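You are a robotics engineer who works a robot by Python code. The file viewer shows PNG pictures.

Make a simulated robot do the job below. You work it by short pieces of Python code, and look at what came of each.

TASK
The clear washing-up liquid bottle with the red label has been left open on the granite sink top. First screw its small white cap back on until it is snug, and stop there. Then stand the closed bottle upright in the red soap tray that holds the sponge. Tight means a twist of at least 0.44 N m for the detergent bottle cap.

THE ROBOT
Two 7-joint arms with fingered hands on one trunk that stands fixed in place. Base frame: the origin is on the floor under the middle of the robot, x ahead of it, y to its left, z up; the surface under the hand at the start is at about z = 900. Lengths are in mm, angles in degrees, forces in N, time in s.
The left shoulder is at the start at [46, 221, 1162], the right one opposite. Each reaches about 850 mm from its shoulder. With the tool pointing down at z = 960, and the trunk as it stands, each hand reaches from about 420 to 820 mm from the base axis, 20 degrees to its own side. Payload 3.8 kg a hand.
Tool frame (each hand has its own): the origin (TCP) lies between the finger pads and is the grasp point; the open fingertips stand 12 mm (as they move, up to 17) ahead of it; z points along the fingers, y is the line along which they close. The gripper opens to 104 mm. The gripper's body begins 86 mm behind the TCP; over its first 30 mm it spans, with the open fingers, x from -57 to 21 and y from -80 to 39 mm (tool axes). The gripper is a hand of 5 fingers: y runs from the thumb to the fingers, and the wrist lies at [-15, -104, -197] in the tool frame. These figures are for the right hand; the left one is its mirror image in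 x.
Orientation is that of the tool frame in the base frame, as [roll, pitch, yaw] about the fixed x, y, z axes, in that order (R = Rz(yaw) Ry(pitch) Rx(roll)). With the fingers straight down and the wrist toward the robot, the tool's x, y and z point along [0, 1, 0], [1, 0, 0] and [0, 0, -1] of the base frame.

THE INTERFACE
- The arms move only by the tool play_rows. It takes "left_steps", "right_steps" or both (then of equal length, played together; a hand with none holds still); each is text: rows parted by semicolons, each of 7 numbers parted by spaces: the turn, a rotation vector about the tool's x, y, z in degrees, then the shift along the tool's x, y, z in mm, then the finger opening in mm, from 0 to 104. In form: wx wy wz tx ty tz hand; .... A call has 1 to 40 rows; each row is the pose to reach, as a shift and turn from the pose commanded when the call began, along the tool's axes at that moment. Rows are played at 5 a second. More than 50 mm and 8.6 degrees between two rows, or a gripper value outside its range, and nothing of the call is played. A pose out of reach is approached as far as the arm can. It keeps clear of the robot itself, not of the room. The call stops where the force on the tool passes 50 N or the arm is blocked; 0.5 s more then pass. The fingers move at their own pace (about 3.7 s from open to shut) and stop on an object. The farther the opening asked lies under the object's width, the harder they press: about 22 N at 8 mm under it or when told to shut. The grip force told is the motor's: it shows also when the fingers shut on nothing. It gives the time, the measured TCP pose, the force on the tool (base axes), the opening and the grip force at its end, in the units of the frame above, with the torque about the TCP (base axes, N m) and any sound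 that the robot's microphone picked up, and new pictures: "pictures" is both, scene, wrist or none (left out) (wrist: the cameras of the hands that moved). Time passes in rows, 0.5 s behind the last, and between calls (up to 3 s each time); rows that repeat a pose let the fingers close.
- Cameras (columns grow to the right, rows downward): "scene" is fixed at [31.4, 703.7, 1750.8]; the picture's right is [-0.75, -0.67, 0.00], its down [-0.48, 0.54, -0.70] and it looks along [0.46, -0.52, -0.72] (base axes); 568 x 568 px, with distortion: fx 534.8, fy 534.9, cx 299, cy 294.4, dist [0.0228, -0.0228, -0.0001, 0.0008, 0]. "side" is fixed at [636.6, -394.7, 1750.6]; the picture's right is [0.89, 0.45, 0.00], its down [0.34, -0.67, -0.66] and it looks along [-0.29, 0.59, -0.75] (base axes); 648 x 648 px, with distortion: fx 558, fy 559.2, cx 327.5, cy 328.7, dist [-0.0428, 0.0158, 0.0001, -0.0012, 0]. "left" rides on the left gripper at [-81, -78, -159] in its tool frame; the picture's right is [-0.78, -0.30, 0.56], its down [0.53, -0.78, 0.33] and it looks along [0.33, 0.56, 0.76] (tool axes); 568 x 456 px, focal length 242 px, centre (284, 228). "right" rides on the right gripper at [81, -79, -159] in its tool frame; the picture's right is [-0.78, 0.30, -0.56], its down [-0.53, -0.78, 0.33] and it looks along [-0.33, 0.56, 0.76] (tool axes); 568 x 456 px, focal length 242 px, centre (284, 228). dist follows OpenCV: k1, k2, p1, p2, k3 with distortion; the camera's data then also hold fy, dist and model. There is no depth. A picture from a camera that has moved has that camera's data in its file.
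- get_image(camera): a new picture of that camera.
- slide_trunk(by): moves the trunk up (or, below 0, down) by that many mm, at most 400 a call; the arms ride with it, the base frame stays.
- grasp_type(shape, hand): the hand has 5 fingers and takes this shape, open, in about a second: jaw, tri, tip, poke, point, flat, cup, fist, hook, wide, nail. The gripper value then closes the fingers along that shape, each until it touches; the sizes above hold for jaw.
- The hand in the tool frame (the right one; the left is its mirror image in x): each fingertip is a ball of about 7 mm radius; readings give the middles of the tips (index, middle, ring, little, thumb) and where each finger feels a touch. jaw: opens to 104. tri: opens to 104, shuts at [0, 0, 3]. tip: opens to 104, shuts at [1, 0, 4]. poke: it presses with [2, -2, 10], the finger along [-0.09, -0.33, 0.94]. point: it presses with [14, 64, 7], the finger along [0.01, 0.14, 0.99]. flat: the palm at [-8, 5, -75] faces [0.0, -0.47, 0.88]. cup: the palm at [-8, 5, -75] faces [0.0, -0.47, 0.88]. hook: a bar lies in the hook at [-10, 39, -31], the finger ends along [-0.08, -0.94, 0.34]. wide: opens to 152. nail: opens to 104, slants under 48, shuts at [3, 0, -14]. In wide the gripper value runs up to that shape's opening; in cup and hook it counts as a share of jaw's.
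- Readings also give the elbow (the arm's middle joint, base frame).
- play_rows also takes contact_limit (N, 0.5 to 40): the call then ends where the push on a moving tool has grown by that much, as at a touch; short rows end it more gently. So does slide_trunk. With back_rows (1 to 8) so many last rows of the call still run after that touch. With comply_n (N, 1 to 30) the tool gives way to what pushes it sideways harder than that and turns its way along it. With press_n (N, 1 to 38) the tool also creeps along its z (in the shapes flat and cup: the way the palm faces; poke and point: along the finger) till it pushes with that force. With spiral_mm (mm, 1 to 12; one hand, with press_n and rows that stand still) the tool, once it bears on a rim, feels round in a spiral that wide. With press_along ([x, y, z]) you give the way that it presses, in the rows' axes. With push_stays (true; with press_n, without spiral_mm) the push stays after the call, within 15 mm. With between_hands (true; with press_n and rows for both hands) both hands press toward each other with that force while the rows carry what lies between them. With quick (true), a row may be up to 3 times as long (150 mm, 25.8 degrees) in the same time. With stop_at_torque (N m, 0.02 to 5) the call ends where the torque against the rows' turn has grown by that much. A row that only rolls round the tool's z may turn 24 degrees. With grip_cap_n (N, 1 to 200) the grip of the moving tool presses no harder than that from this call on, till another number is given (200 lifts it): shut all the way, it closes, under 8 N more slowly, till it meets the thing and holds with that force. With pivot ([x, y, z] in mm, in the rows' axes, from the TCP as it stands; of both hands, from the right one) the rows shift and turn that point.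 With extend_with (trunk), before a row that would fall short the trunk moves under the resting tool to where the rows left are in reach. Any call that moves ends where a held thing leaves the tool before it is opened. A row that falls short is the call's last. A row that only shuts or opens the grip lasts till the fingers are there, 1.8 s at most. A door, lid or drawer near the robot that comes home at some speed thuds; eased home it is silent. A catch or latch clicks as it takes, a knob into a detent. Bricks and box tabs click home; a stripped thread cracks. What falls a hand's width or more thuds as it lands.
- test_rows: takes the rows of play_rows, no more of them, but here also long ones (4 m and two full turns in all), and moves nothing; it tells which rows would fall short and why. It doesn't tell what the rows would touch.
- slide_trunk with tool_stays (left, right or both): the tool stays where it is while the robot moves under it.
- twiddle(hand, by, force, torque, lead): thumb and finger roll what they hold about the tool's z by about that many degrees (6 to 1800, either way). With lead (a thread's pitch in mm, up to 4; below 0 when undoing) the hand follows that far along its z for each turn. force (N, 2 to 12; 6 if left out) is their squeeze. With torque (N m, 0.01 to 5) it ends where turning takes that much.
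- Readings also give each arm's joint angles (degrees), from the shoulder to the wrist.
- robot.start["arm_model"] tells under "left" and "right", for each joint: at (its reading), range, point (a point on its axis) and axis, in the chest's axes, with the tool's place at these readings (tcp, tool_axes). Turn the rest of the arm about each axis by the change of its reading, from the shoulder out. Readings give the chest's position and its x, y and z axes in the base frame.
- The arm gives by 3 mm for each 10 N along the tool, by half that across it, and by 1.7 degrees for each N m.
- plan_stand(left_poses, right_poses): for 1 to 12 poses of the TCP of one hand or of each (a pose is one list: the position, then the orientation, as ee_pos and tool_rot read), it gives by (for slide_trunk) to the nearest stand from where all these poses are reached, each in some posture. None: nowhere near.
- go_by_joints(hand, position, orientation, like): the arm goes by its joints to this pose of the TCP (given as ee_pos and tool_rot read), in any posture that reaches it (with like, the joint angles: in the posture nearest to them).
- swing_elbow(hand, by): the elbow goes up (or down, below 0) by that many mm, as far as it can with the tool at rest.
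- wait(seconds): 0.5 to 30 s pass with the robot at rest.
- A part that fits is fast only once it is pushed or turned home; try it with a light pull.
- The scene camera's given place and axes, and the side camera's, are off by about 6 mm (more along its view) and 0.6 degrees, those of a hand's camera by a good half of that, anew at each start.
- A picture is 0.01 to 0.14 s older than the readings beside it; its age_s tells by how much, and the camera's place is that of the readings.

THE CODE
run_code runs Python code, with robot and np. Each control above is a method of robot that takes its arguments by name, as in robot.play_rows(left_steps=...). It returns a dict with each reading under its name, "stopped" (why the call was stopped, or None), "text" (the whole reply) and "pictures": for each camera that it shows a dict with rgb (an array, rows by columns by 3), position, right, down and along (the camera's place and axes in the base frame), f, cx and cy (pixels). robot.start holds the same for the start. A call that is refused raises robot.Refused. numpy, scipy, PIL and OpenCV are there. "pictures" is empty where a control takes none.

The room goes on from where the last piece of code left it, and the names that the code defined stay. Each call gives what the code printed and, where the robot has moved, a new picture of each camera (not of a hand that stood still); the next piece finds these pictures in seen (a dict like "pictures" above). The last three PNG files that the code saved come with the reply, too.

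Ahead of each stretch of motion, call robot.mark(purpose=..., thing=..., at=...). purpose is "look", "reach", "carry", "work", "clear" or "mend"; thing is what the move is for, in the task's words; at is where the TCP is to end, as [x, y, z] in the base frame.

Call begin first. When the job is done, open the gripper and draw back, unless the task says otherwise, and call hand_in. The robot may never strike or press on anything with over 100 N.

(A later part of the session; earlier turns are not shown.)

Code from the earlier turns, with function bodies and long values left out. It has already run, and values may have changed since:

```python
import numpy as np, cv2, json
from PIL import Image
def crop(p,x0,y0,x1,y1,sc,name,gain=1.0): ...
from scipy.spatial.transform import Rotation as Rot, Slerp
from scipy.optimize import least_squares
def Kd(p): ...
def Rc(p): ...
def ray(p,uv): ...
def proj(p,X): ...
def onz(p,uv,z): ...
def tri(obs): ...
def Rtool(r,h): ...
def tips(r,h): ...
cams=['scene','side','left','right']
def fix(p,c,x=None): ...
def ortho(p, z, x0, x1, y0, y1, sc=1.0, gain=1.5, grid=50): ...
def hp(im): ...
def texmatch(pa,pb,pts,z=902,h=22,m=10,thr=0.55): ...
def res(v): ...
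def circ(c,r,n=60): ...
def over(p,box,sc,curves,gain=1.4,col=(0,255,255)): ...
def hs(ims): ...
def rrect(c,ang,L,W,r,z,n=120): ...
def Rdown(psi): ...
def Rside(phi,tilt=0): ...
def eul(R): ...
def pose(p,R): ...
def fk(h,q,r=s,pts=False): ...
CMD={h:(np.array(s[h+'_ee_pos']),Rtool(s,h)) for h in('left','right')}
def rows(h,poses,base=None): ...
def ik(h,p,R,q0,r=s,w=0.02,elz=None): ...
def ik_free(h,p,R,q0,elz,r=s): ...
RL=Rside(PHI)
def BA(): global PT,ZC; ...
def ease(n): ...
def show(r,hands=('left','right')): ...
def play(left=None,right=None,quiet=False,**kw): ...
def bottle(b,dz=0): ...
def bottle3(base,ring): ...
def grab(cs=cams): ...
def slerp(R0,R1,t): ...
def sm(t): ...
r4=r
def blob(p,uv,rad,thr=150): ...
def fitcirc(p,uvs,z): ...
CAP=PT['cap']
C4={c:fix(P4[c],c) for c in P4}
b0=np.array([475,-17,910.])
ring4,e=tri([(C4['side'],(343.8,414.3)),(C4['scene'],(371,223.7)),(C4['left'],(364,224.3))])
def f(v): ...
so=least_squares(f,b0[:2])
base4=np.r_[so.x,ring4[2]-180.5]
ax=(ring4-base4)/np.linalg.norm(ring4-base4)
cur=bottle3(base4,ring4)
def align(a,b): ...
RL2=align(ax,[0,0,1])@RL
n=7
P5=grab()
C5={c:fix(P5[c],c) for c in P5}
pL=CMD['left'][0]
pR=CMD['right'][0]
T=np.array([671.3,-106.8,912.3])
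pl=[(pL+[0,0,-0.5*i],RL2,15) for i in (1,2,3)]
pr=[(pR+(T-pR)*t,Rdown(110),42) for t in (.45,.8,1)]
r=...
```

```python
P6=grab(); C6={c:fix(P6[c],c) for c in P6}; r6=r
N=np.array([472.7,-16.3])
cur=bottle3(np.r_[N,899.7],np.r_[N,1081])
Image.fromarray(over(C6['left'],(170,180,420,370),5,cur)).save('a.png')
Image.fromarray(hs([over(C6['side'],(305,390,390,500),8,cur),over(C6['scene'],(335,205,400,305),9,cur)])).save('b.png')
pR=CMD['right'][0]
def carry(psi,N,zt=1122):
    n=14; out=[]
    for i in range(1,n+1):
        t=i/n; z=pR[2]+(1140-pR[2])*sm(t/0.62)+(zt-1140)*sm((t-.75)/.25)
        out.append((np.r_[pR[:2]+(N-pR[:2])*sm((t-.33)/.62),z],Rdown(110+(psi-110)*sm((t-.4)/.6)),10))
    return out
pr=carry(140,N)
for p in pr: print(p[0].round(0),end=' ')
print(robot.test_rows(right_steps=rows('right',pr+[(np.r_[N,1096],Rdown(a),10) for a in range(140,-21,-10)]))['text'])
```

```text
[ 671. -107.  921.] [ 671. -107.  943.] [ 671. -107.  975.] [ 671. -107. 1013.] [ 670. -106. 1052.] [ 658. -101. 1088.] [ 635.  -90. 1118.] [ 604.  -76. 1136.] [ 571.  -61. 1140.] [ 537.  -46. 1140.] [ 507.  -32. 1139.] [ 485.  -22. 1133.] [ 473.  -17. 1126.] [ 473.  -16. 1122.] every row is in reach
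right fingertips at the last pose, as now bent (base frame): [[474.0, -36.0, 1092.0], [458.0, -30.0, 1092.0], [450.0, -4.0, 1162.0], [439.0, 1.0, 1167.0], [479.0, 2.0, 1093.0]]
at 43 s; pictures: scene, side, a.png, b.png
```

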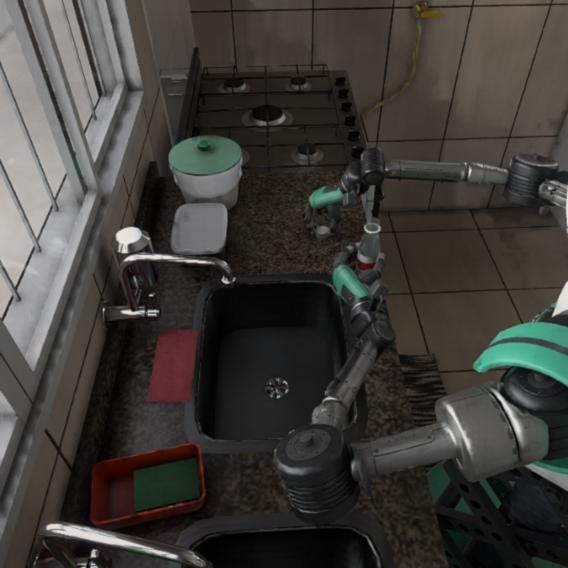

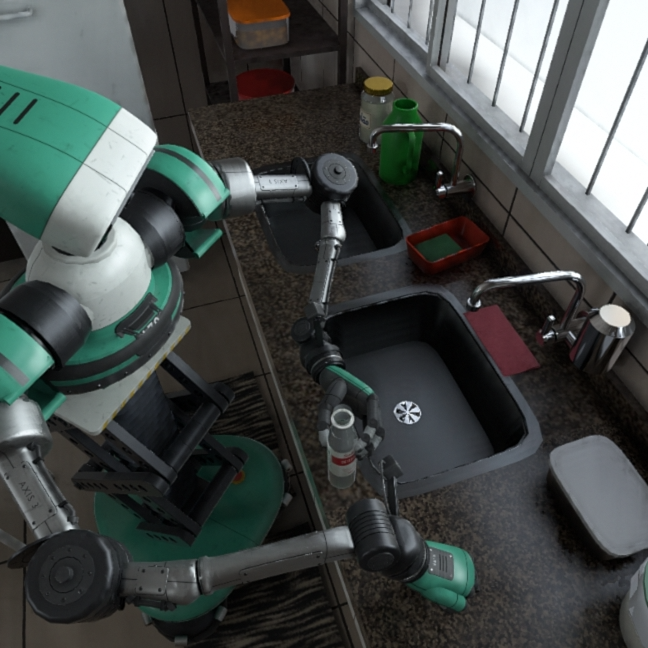

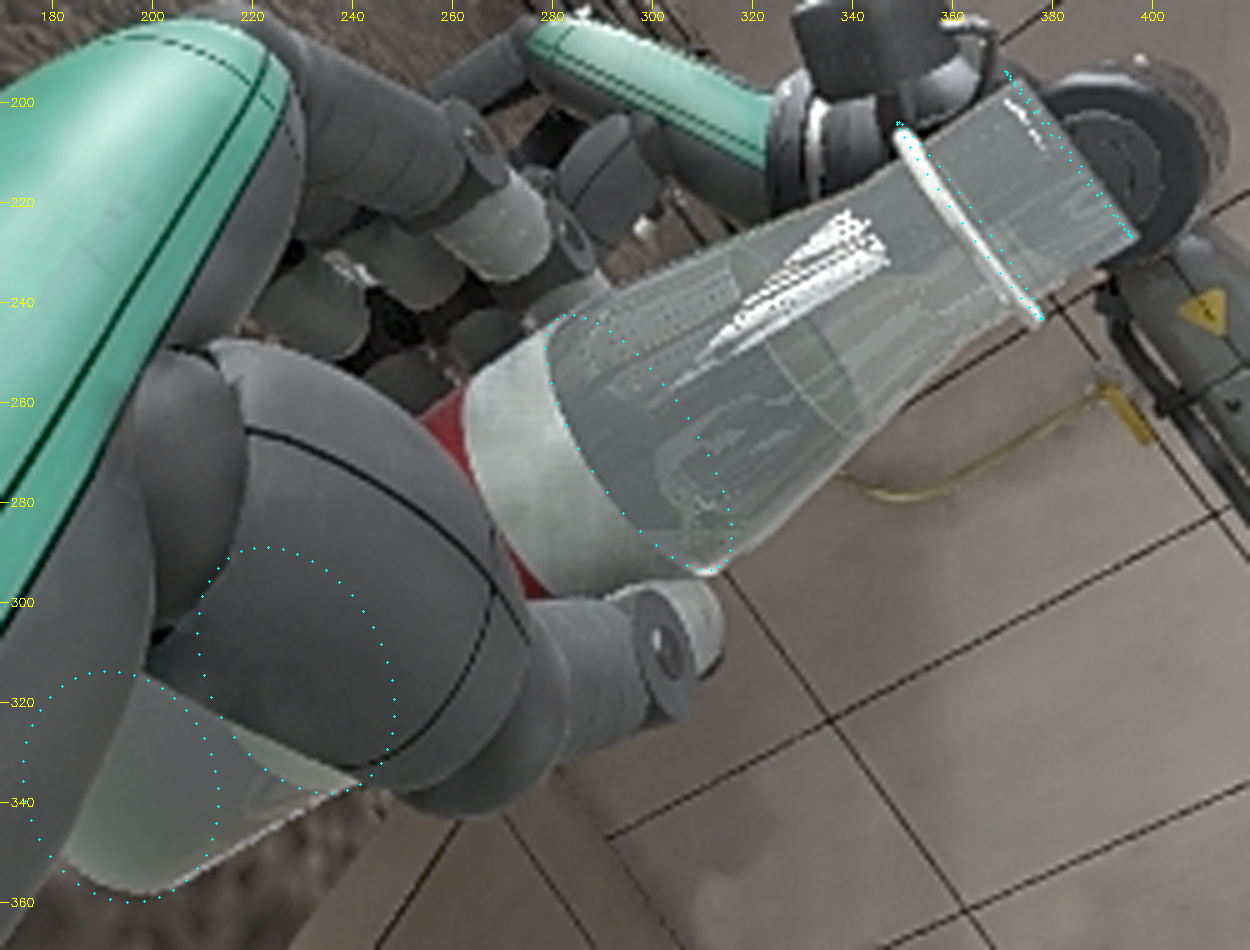

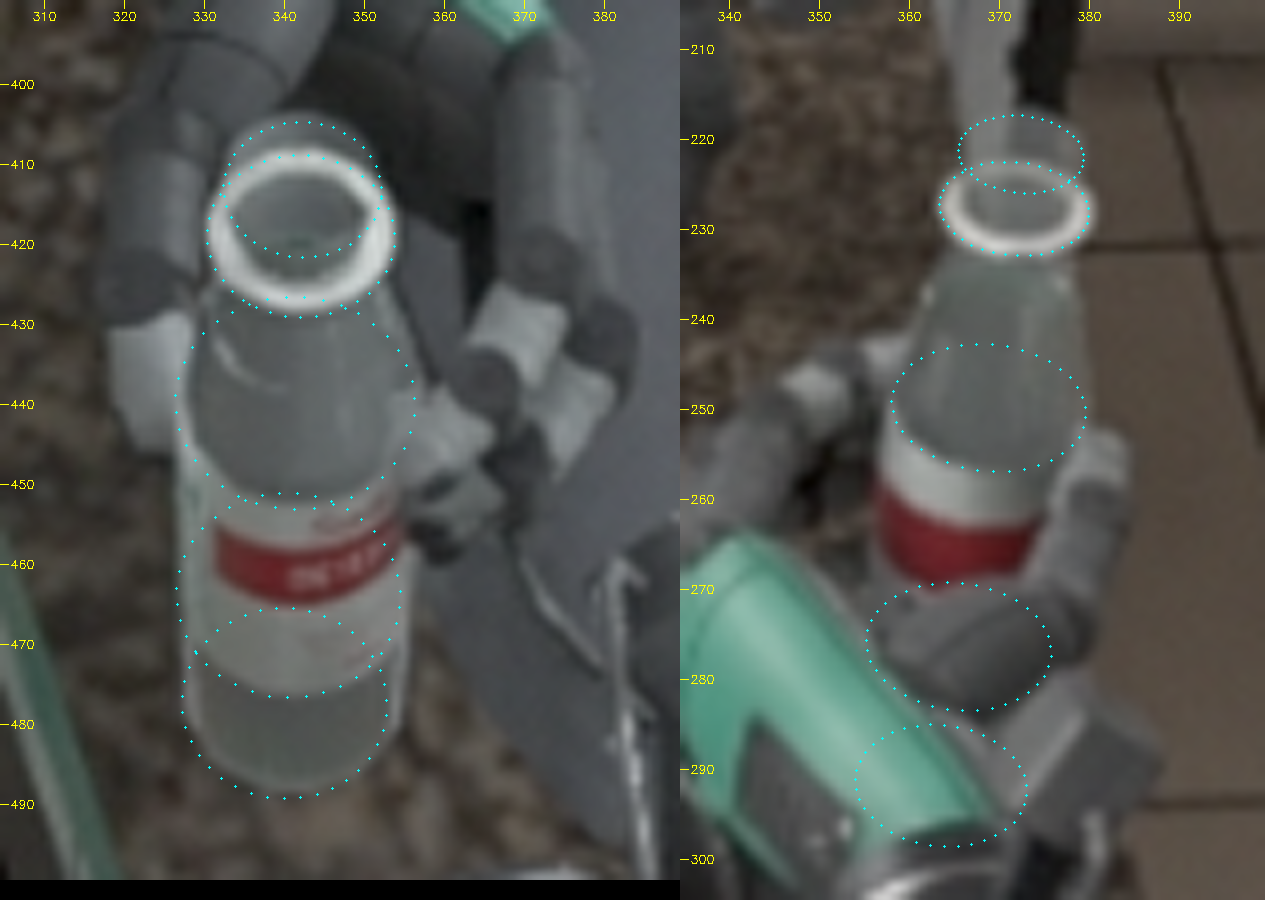

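```python
N=np.array([472.3,-16.0])
robot.mark(purpose='carry',thing='small white cap',at=[472.3,-16.0,1097.0])
r=play(right=carry(140,N,1118))
P7=grab(); C7={c:fix(P7[c],c) for c in P7}; r7=r
def capcur(r,off=(0,0),z0=-3.6):
    R=Rtool(r,'right'); p=np.array(r['right_ee_pos'])
    return [p+circ([off[0],off[1],z],15.8,40)@R.T for z in (z0,z0+16)]
cur=bottle3(np.r_[N,899.7],np.r_[N,1081])[2:]+capcur(r)
Image.fromarray(over(C7['left'],(320,140,460,270),7,cur)).save('a.png')
Image.fromarray(over(C7['right'],(210,210,330,330),8,cur)).save('c.png')
Image.fromarray(hs([over(C7['side'],(305,370,390,460),8,cur),over(C7['scene'],(335,185,400,265),9,cur)])).save('b.png')
```

```text
t 46.0 stopped: None
right_ee_pos: [471.7, -14.1, 1117.4]
right_tool_rot: [-179.8, 0.2, 139.8]
right_force: [-0.5, -0.3, -0.9]
right_wrist_torque: [0.01, -0.03, -0.04]
right_gripper_width: 20.5
right_grip_force: 21.7
right_shape: tri
right_fingertips: [[9.2, 18.7, 3.8], [-7.5, 17.9, 4.1], [-24.5, -4.2, -65.6], [-37.6, -5.0, -71.5], [0.2, -19.0, 2.4]]
right_touch: [[7.8, 14.5, 4.7], [-6.6, 13.6, 3.9], -, -, [0.3, -15.8, 3.0]]
right_joint angles: [94.7, 36.3, -61.6, 107.2, -96.8, 81.7, -160.2]
right_elbow: [297.5, -374.8, 1165.6]
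right joints allow a turn about the tool's z of: [170.0, -10.0]
chest position: [5.4, 0.5, 1168.1]
at 46 s; pictures: scene, right, side, a.png, c.png, b.png
```

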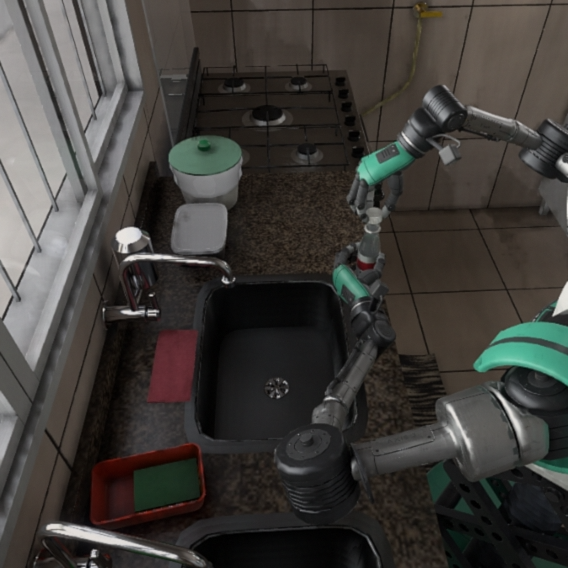

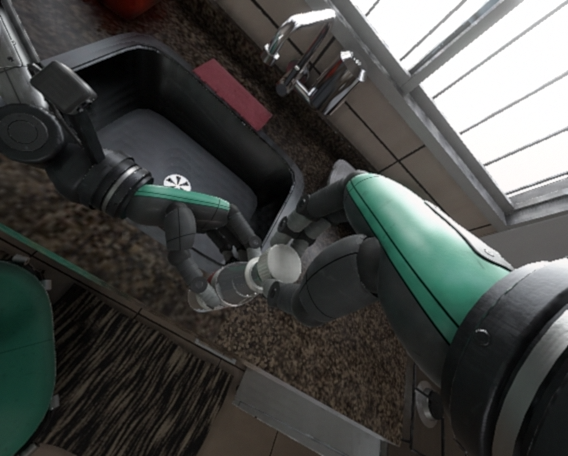

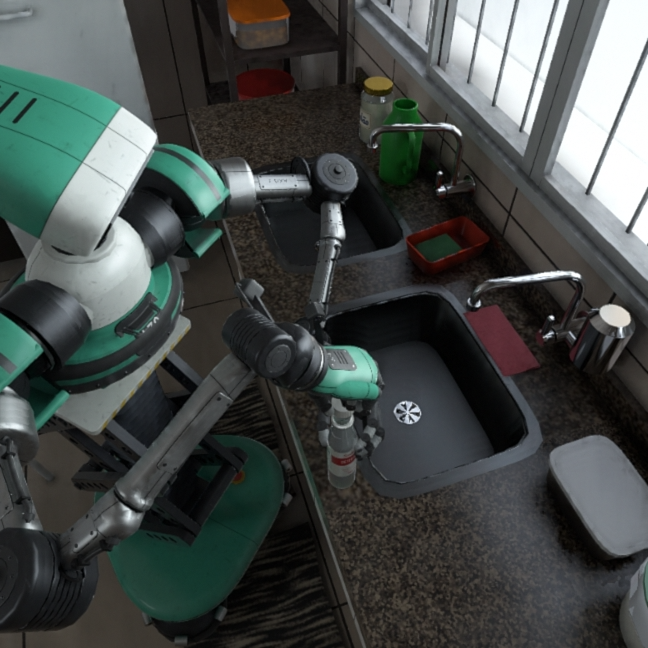

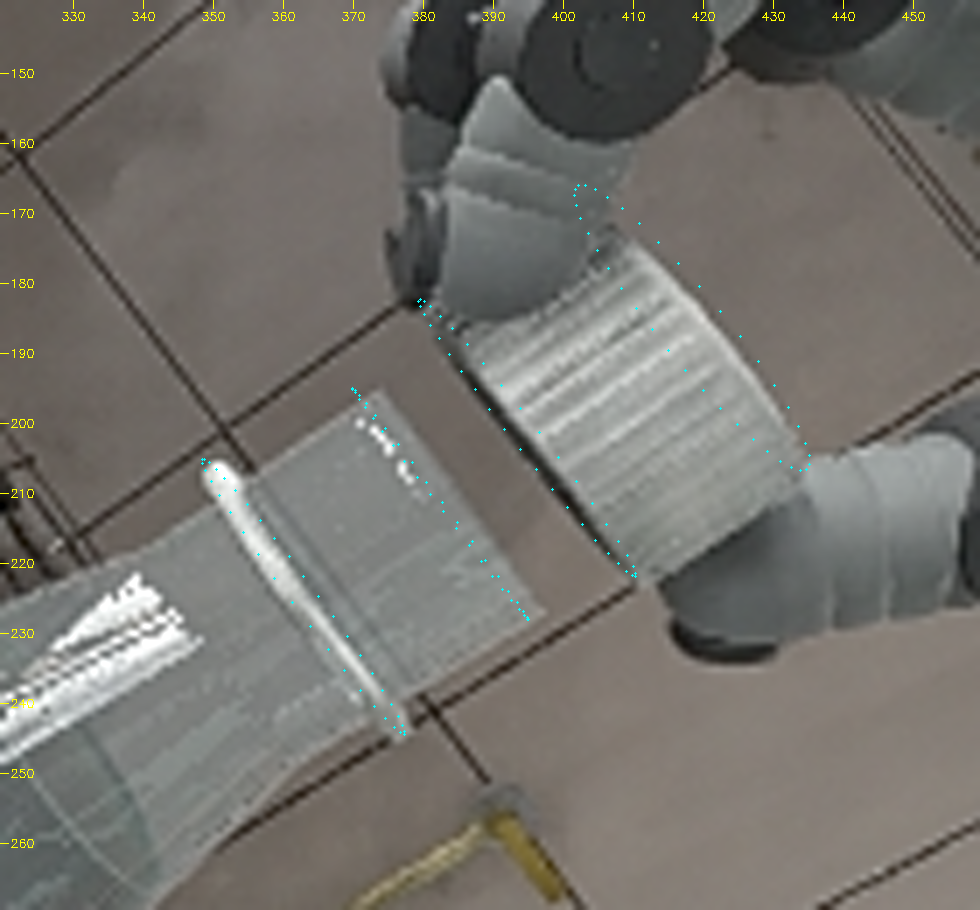

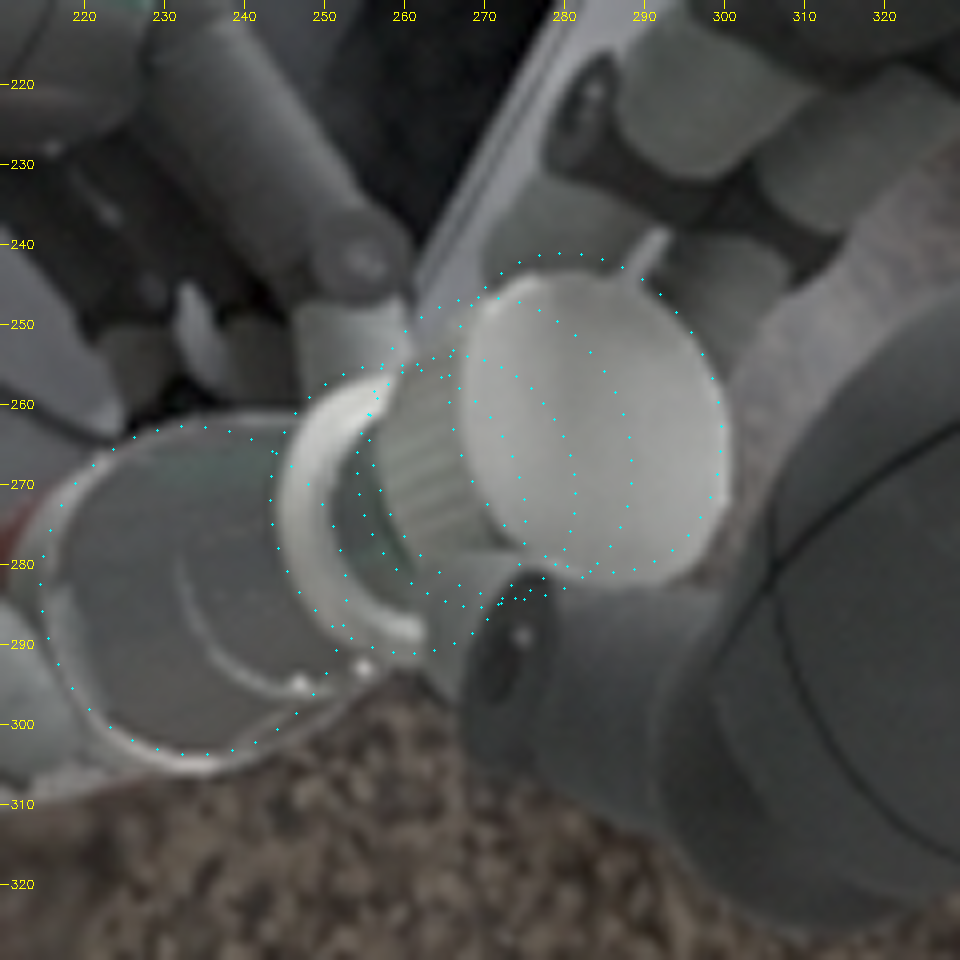

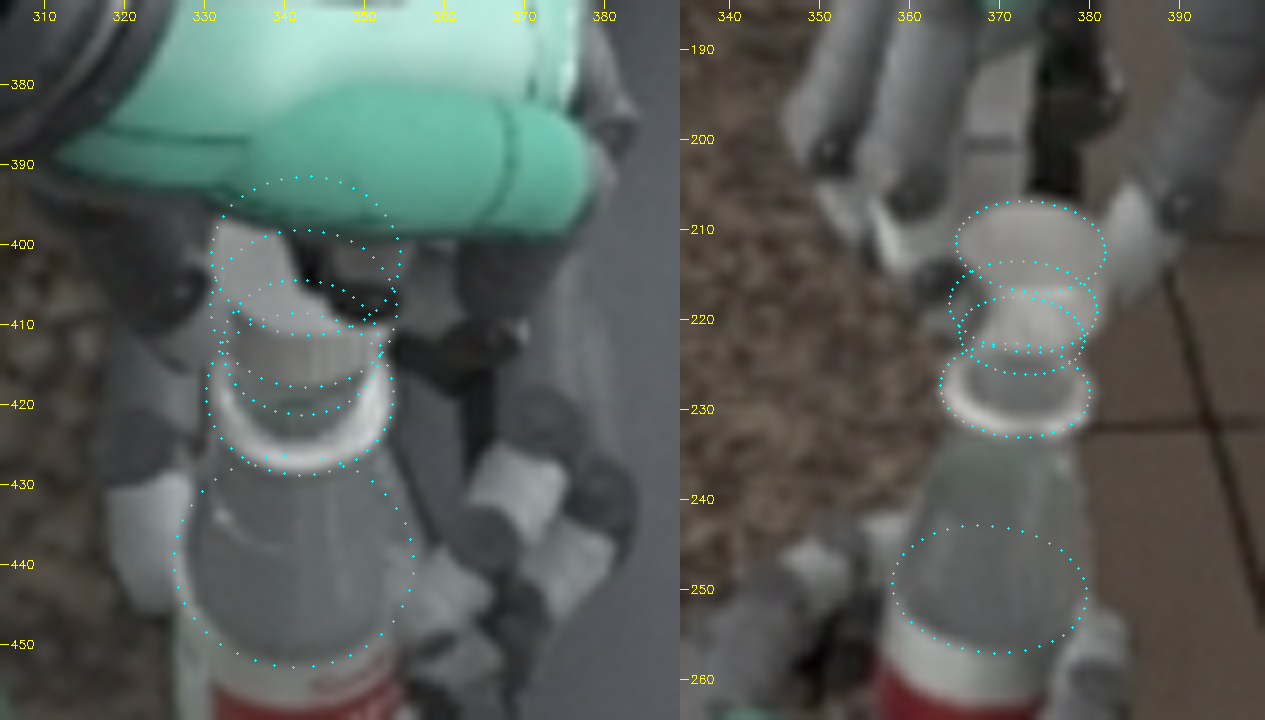

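```python
pR=CMD['right'][0]
r=play(right=[(pR+[0,0,-d],Rdown(140),10) for d in (4,8,10,12,14,16,18,20,22)],contact_limit=4)
print(r['left_force'],r['left_wrist_torque'])
def look(r,z0=-3.6):
    global PP,CC
    PP=grab(); CC={c:fix(PP[c],c) for c in PP}
    cur=bottle3(np.r_[N,899.7],np.r_[N,1081])[3:4]+capcur(r,z0=z0)
    Image.fromarray(hs([over(CC['left'],(320,150,450,270),6,cur),over(CC['right'],(220,215,330,325),6,cur)])).save('a.png')
look(r)
```

```text
t 50.8 stopped: stopped in row 5 (right hand): the force on the tool changed by as much as was asked; the commanded pose now lies on the row's line, as far along as the tool got
right_ee_pos: [472.6, -15.5, 1109.7]
right_tool_rot: [-179.8, 0.2, 139.8]
right_force: [-0.5, 0.9, 0.1]
right_wrist_torque: [0.01, 0.0, -0.02]
right_gripper_width: 20.6
right_grip_force: 22.2
right_shape: tri
right_fingertips: [[9.2, 18.7, 3.8], [-7.5, 17.9, 4.1], [-24.5, -4.2, -65.6], [-37.6, -5.0, -71.5], [0.2, -19.0, 2.4]]
right_touch: [[6.9, 14.8, 4.7], [-6.0, 14.5, 4.2], -, -, [0.0, -15.1, 3.8]]
right_joint angles: [93.9, 36.7, -61.9, 107.8, -97.4, 81.0, -160.1]
right_elbow: [297.3, -374.4, 1162.8]
right joints allow a turn about the tool's z of: [170.0, -10.0]
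chest position: [5.4, 0.4, 1168.0]
stopped in row 5 (right hand): the force on the tool changed by as much as was asked; the commanded pose now lies on the row's line, as far along as the tool got
[0.7, 0.0, 1.6] [0.04, -0.04, -0.02]
at 51 s; pictures: scene, right, side, a.png
```

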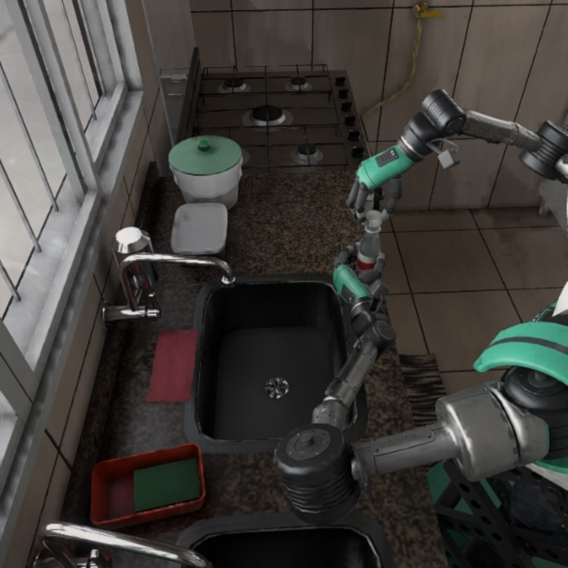

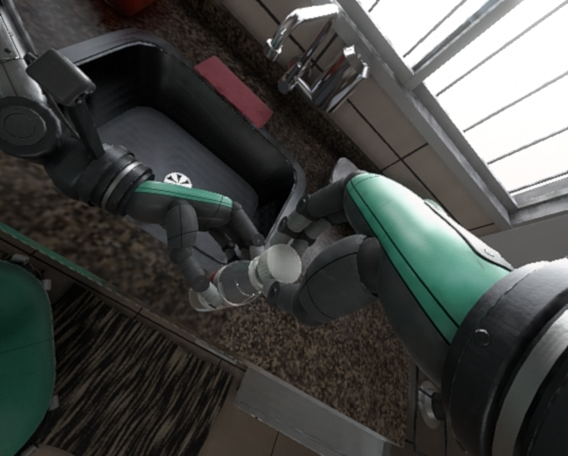

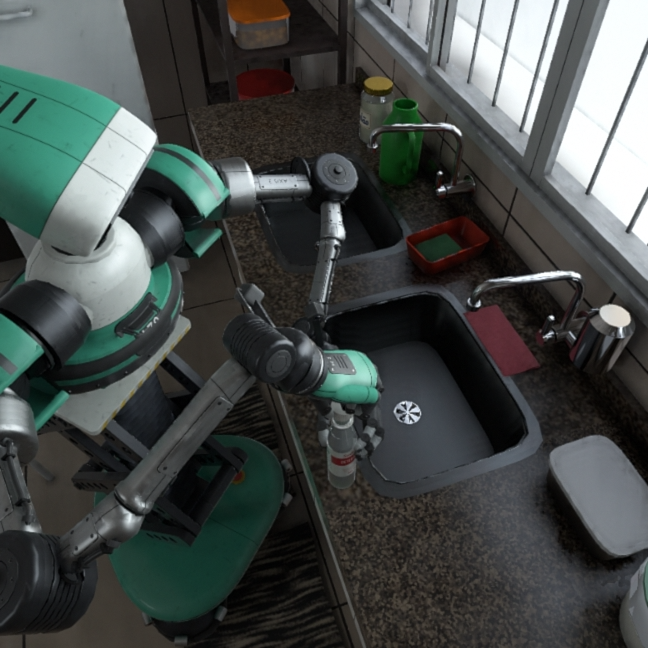

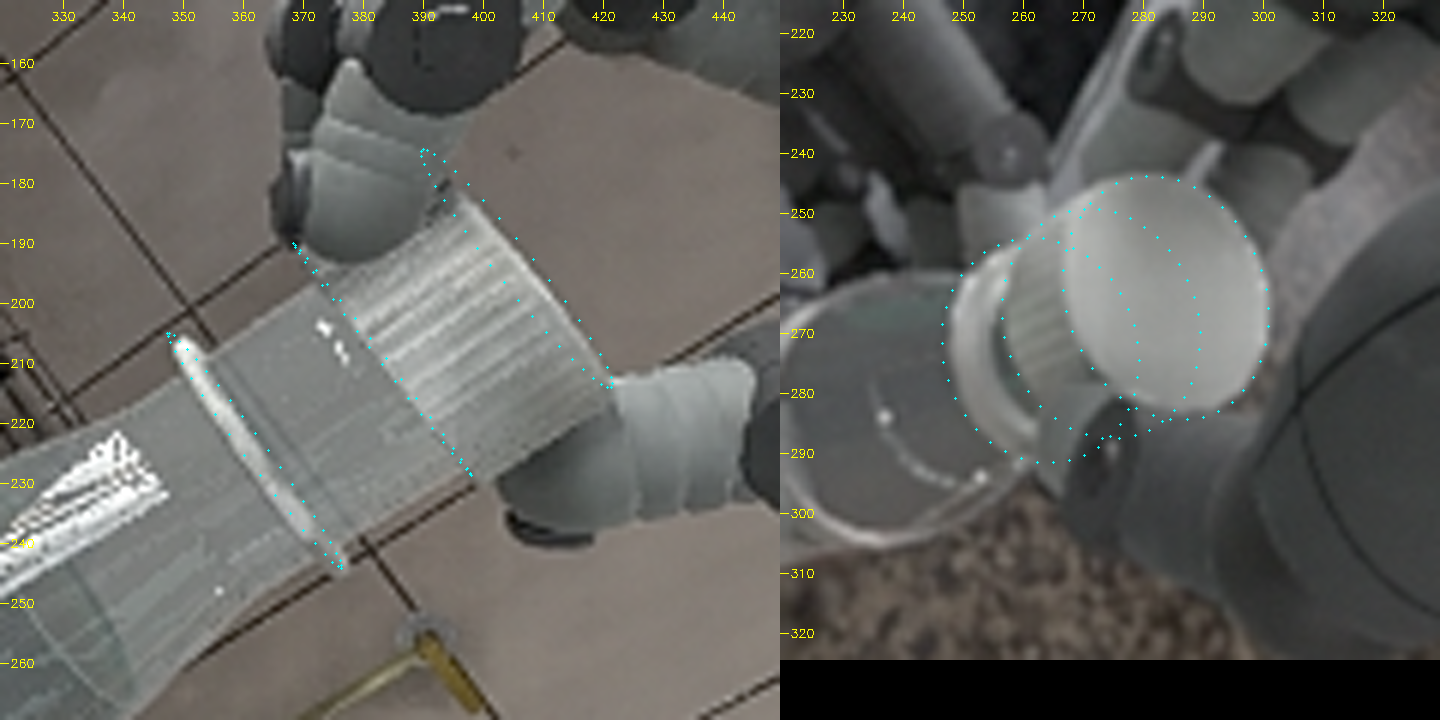

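```python
def avg(c,n=5):
    ps=[robot.get_image(camera=c)['pictures'][c] for i in range(n)]
    p=dict(ps[0]); p['rgb']=np.mean([q['rgb'] for q in ps],0).astype(np.uint8); return fix(p,c)
A={c:avg(c) for c in cams}
def stretch(im):
    lo,hi=np.percentile(im,[2,99.5]); return ((im-lo)/(hi-lo)*255).clip(0,255).astype(np.uint8)
Image.fromarray(crop(A['left'],340,170,430,255,12,None,1.0)).save('a.png')
Image.fromarray(crop(A['right'],235,232,310,302,14,None,1.0)).save('b.png')
Image.fromarray(hs([crop(A['side'],322,392,364,436,18,None),crop(A['scene'],354,202,392,242,18,None)])).save('c.png')
```

```text
at 55 s; pictures: a.png, b.png, c.png
```

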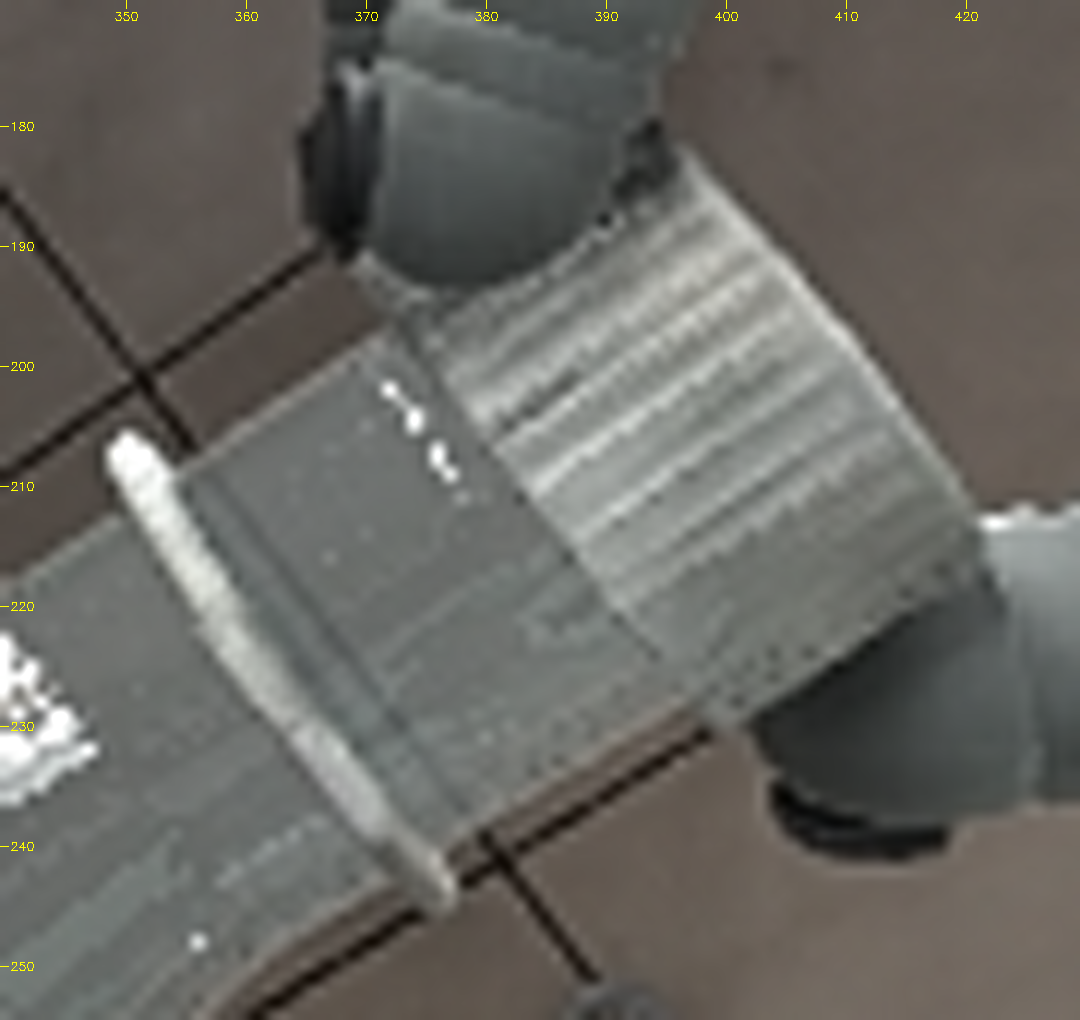

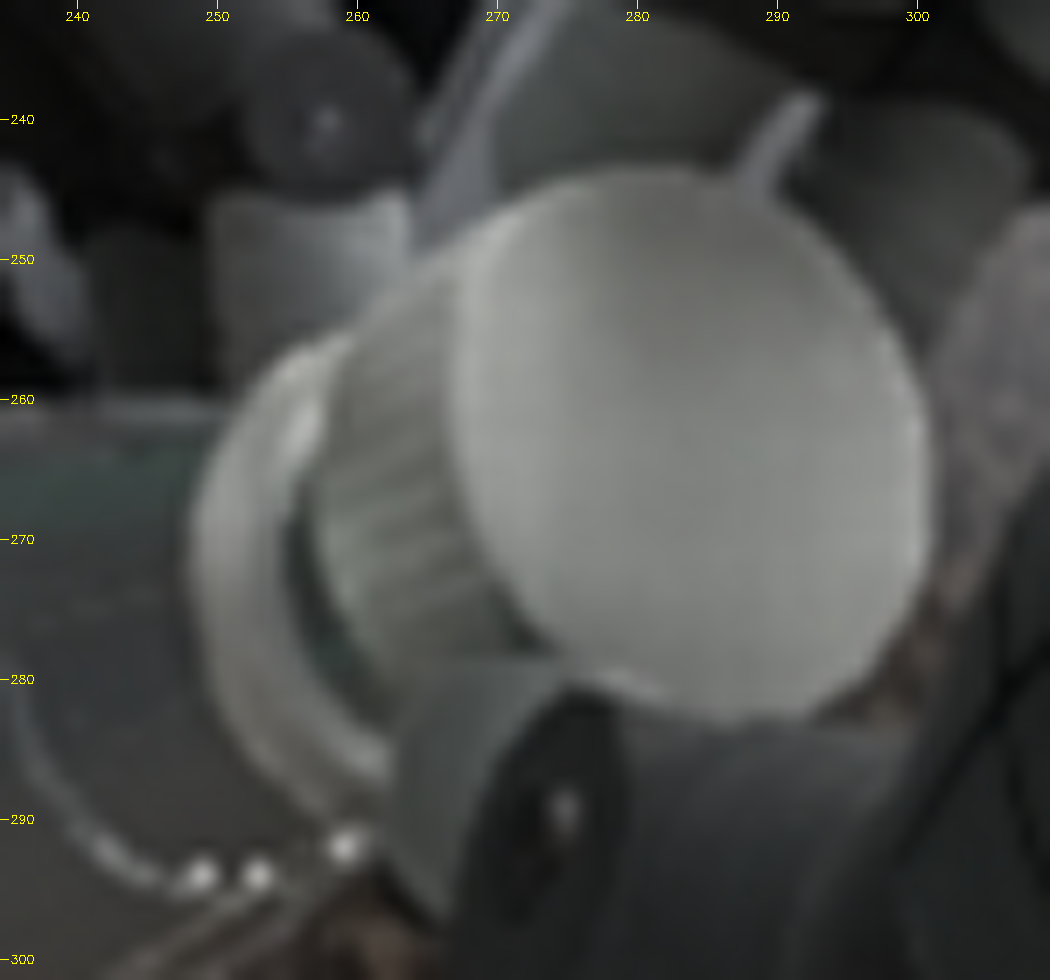

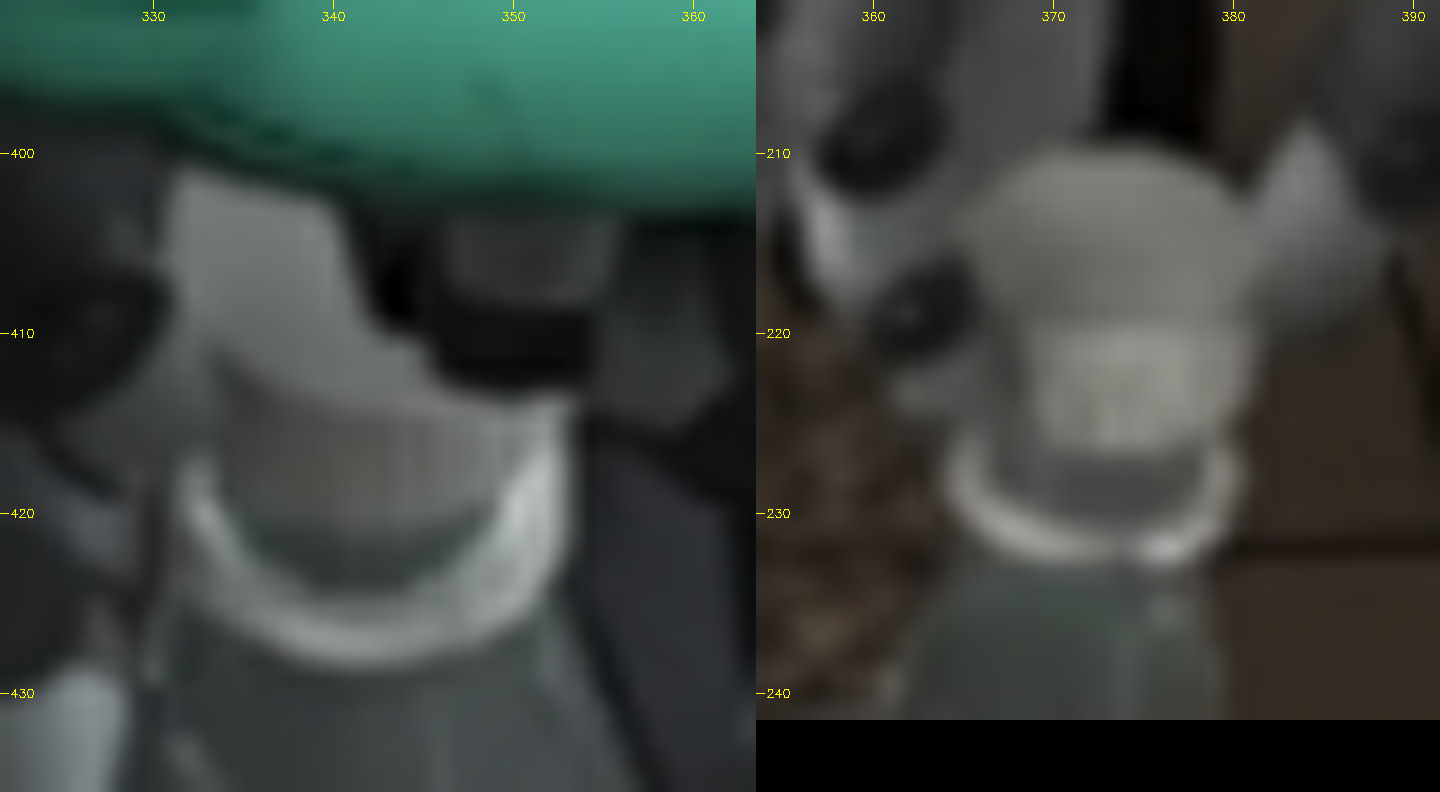

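```python
def fitc(p,uvs,z,rad=None):
    W=np.array([onz(p,u,z) for u in uvs])[:,:2]
    if rad: return least_squares(lambda v:np.linalg.norm(W-v[:2],axis=1)-rad,N).x
    return least_squares(lambda v:np.linalg.norm(W-v[:2],axis=1)-v[2],np.r_[N,16]).x
rg=[(259,255.3),(254,257.8),(250.5,262),(248.3,268),(248,273),(249,279),(251.5,284.5),(255,288)]
ct=[(280,243.2),(272,245.5),(267.5,252),(266.7,262),(268.5,271),(273,277.5),(282,282.5),(290,283),(297,279),(300.8,270),(300.5,260),(296,251),(290,245.5)]
cb=[(259.3,255.5),(257.3,262),(257.2,269),(258.7,276),(262,282)]
print(fitc(A['right'],rg,1081),fitc(A['right'],rg,1081,16.0),fitc(A['right'],ct,1113),fitc(A['right'],cb,1097.2,15.8))
def ang(uv):
    o,v=ray(A['left'],uv); return np.arctan2(v[1],v[0])
D=np.linalg.norm(A['left']['position'][:2]-N)
for n,a,b in[('cap',(369.3,191.3),(400,230.3)),('neck',(372.7,196.3),(397.8,227.7)),('ring',(349,205.7),(377.3,245))]:
    print(n,np.degrees((ang(a)+ang(b))/2),D*(ang(a)+ang(b))/2,D*np.sin((ang(a)-ang(b))/2))
```

```text
[473.57 -16.83  16.47] [473.05 -16.6 ] [473.16 -14.57  16.07] [472.84 -15.69]
cap -51.304711445530145 -155.0371258751225 16.014163684370597
neck -51.62023638276024 -155.99060710582816 12.959803518112057
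ring -51.35016754679664 -155.1744891522034 16.188954942090014
at 55 s; pictures: none, as the robot has not moved
```

```python
CMD['right']=(np.array([472.3,-16,1109.7]),Rdown(140))
pR=CMD['right'][0]+[-0.1,-1.3,0]
r=play(right=[(pR+[0,0,-d],Rdown(140),10) for d in (-0.5,0,1.5,3,5,7,9,11,13)],contact_limit=4)
print(r['left_force'],r['left_wrist_torque'])
look(r)
```

```text
t 60.2 stopped: stopped in row 9 (right hand): the force on the tool changed by as much as was asked; the commanded pose now lies on the row's line, as far along as the tool got
right_ee_pos: [472.5, -16.3, 1101.1]
right_tool_rot: [179.9, 0.2, 139.8]
right_force: [0.4, 0.1, 2.1]
right_wrist_torque: [0.08, -0.06, 0.06]
right_gripper_width: 20.0
right_grip_force: 22.1
right_shape: tri
right_fingertips: [[9.2, 18.7, 3.8], [-7.5, 17.9, 4.1], [-24.5, -4.2, -65.6], [-37.6, -5.0, -71.5], [-0.1, -20.3, 2.5]]
right_touch: [[6.7, 14.0, 3.4], [-5.9, 14.1, 4.0], -, -, [0.7, -14.7, 1.7]]
right_joint angles: [92.8, 37.5, -62.3, 108.8, -98.2, 80.0, -160.1]
right_elbow: [292.7, -375.4, 1158.8]
right joints allow a turn about the tool's z of: [180.0, -10.0]
chest position: [5.4, 0.6, 1168.0]
stopped in row 9 (right hand): the force on the tool changed by as much as was asked; the commanded pose now lies on the row's line, as far along as the tool got
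[0.6, 0.7, 1.2] [0.0, 0.02, 0.0]
at 60 s; pictures: scene, right, side, a.png
```

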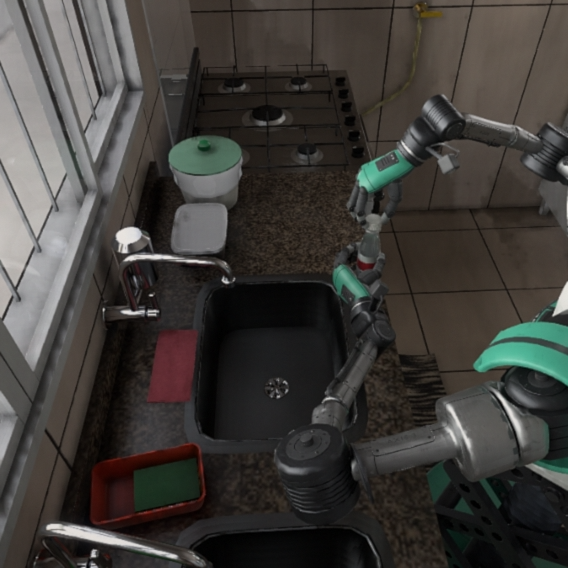

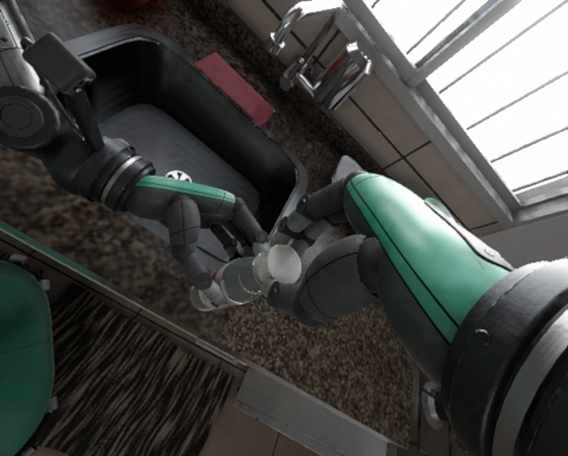

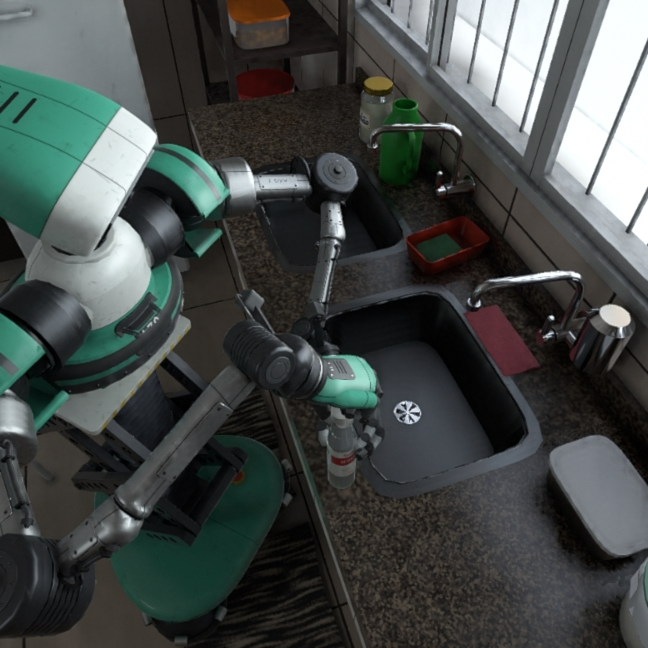

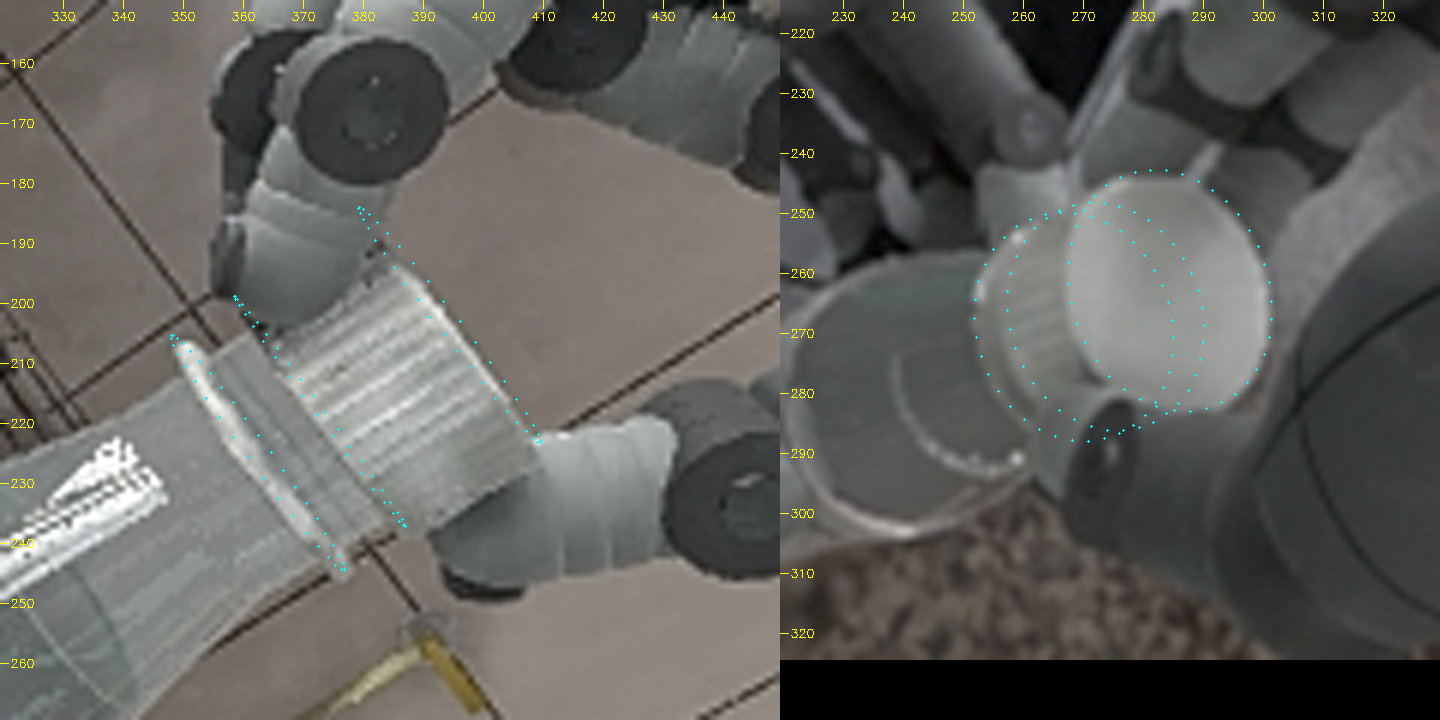

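```python
robot.mark(purpose='work',thing='small white cap',at=[472.3,-17.0,1097.0])
def turn(deg,step=10,g=10,**kw):
    n=int(np.ceil(deg/step)); st='; '.join('0 0 %.2f 0 0 0 %g'%(deg*i/n,g) for i in range(1,n+1))
    r=robot.play_rows(right_steps=st,**kw); CMD['right']=(np.array(r['right_ee_pos']),Rtool(r,'right'))
    show(r,['right']); print('LEFT',r['left_ee_pos'],r['left_force'],r['left_wrist_torque']); return r
r=turn(150,10,press_n=4,stop_at_torque=0.4)
look(r)
```

```text
t 63.9 stopped: None
right_ee_pos: [472.3, -17.7, 1097.7]
right_tool_rot: [179.8, -0.2, -10.4]
right_force: [0.9, 0.4, 2.9]
right_wrist_torque: [0.02, -0.03, 0.02]
right_gripper_width: 20.0
right_grip_force: 22.0
right_shape: tri
right_fingertips: [[9.2, 18.7, 3.8], [-7.5, 17.9, 4.1], [-24.5, -4.2, -65.6], [-37.6, -5.0, -71.5], [-0.1, -20.3, 2.5]]
right_touch: [[7.2, 13.9, 4.1], [-7.4, 14.0, 4.5], -, -, [0.0, -15.0, 3.1]]
right_joint angles: [133.0, -2.8, -116.5, 68.2, -59.9, 116.4, -22.9]
right_elbow: [288.4, -181.9, 1325.7]
right joints allow a turn about the tool's z of: [30.0, -150.0]
chest position: [5.7, 0.3, 1168.0]
LEFT [476.0, -17.6, 1015.8] [-0.4, -0.2, -2.2] [0.02, 0.0, -0.03]
at 64 s; pictures: scene, right, side, a.png
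```

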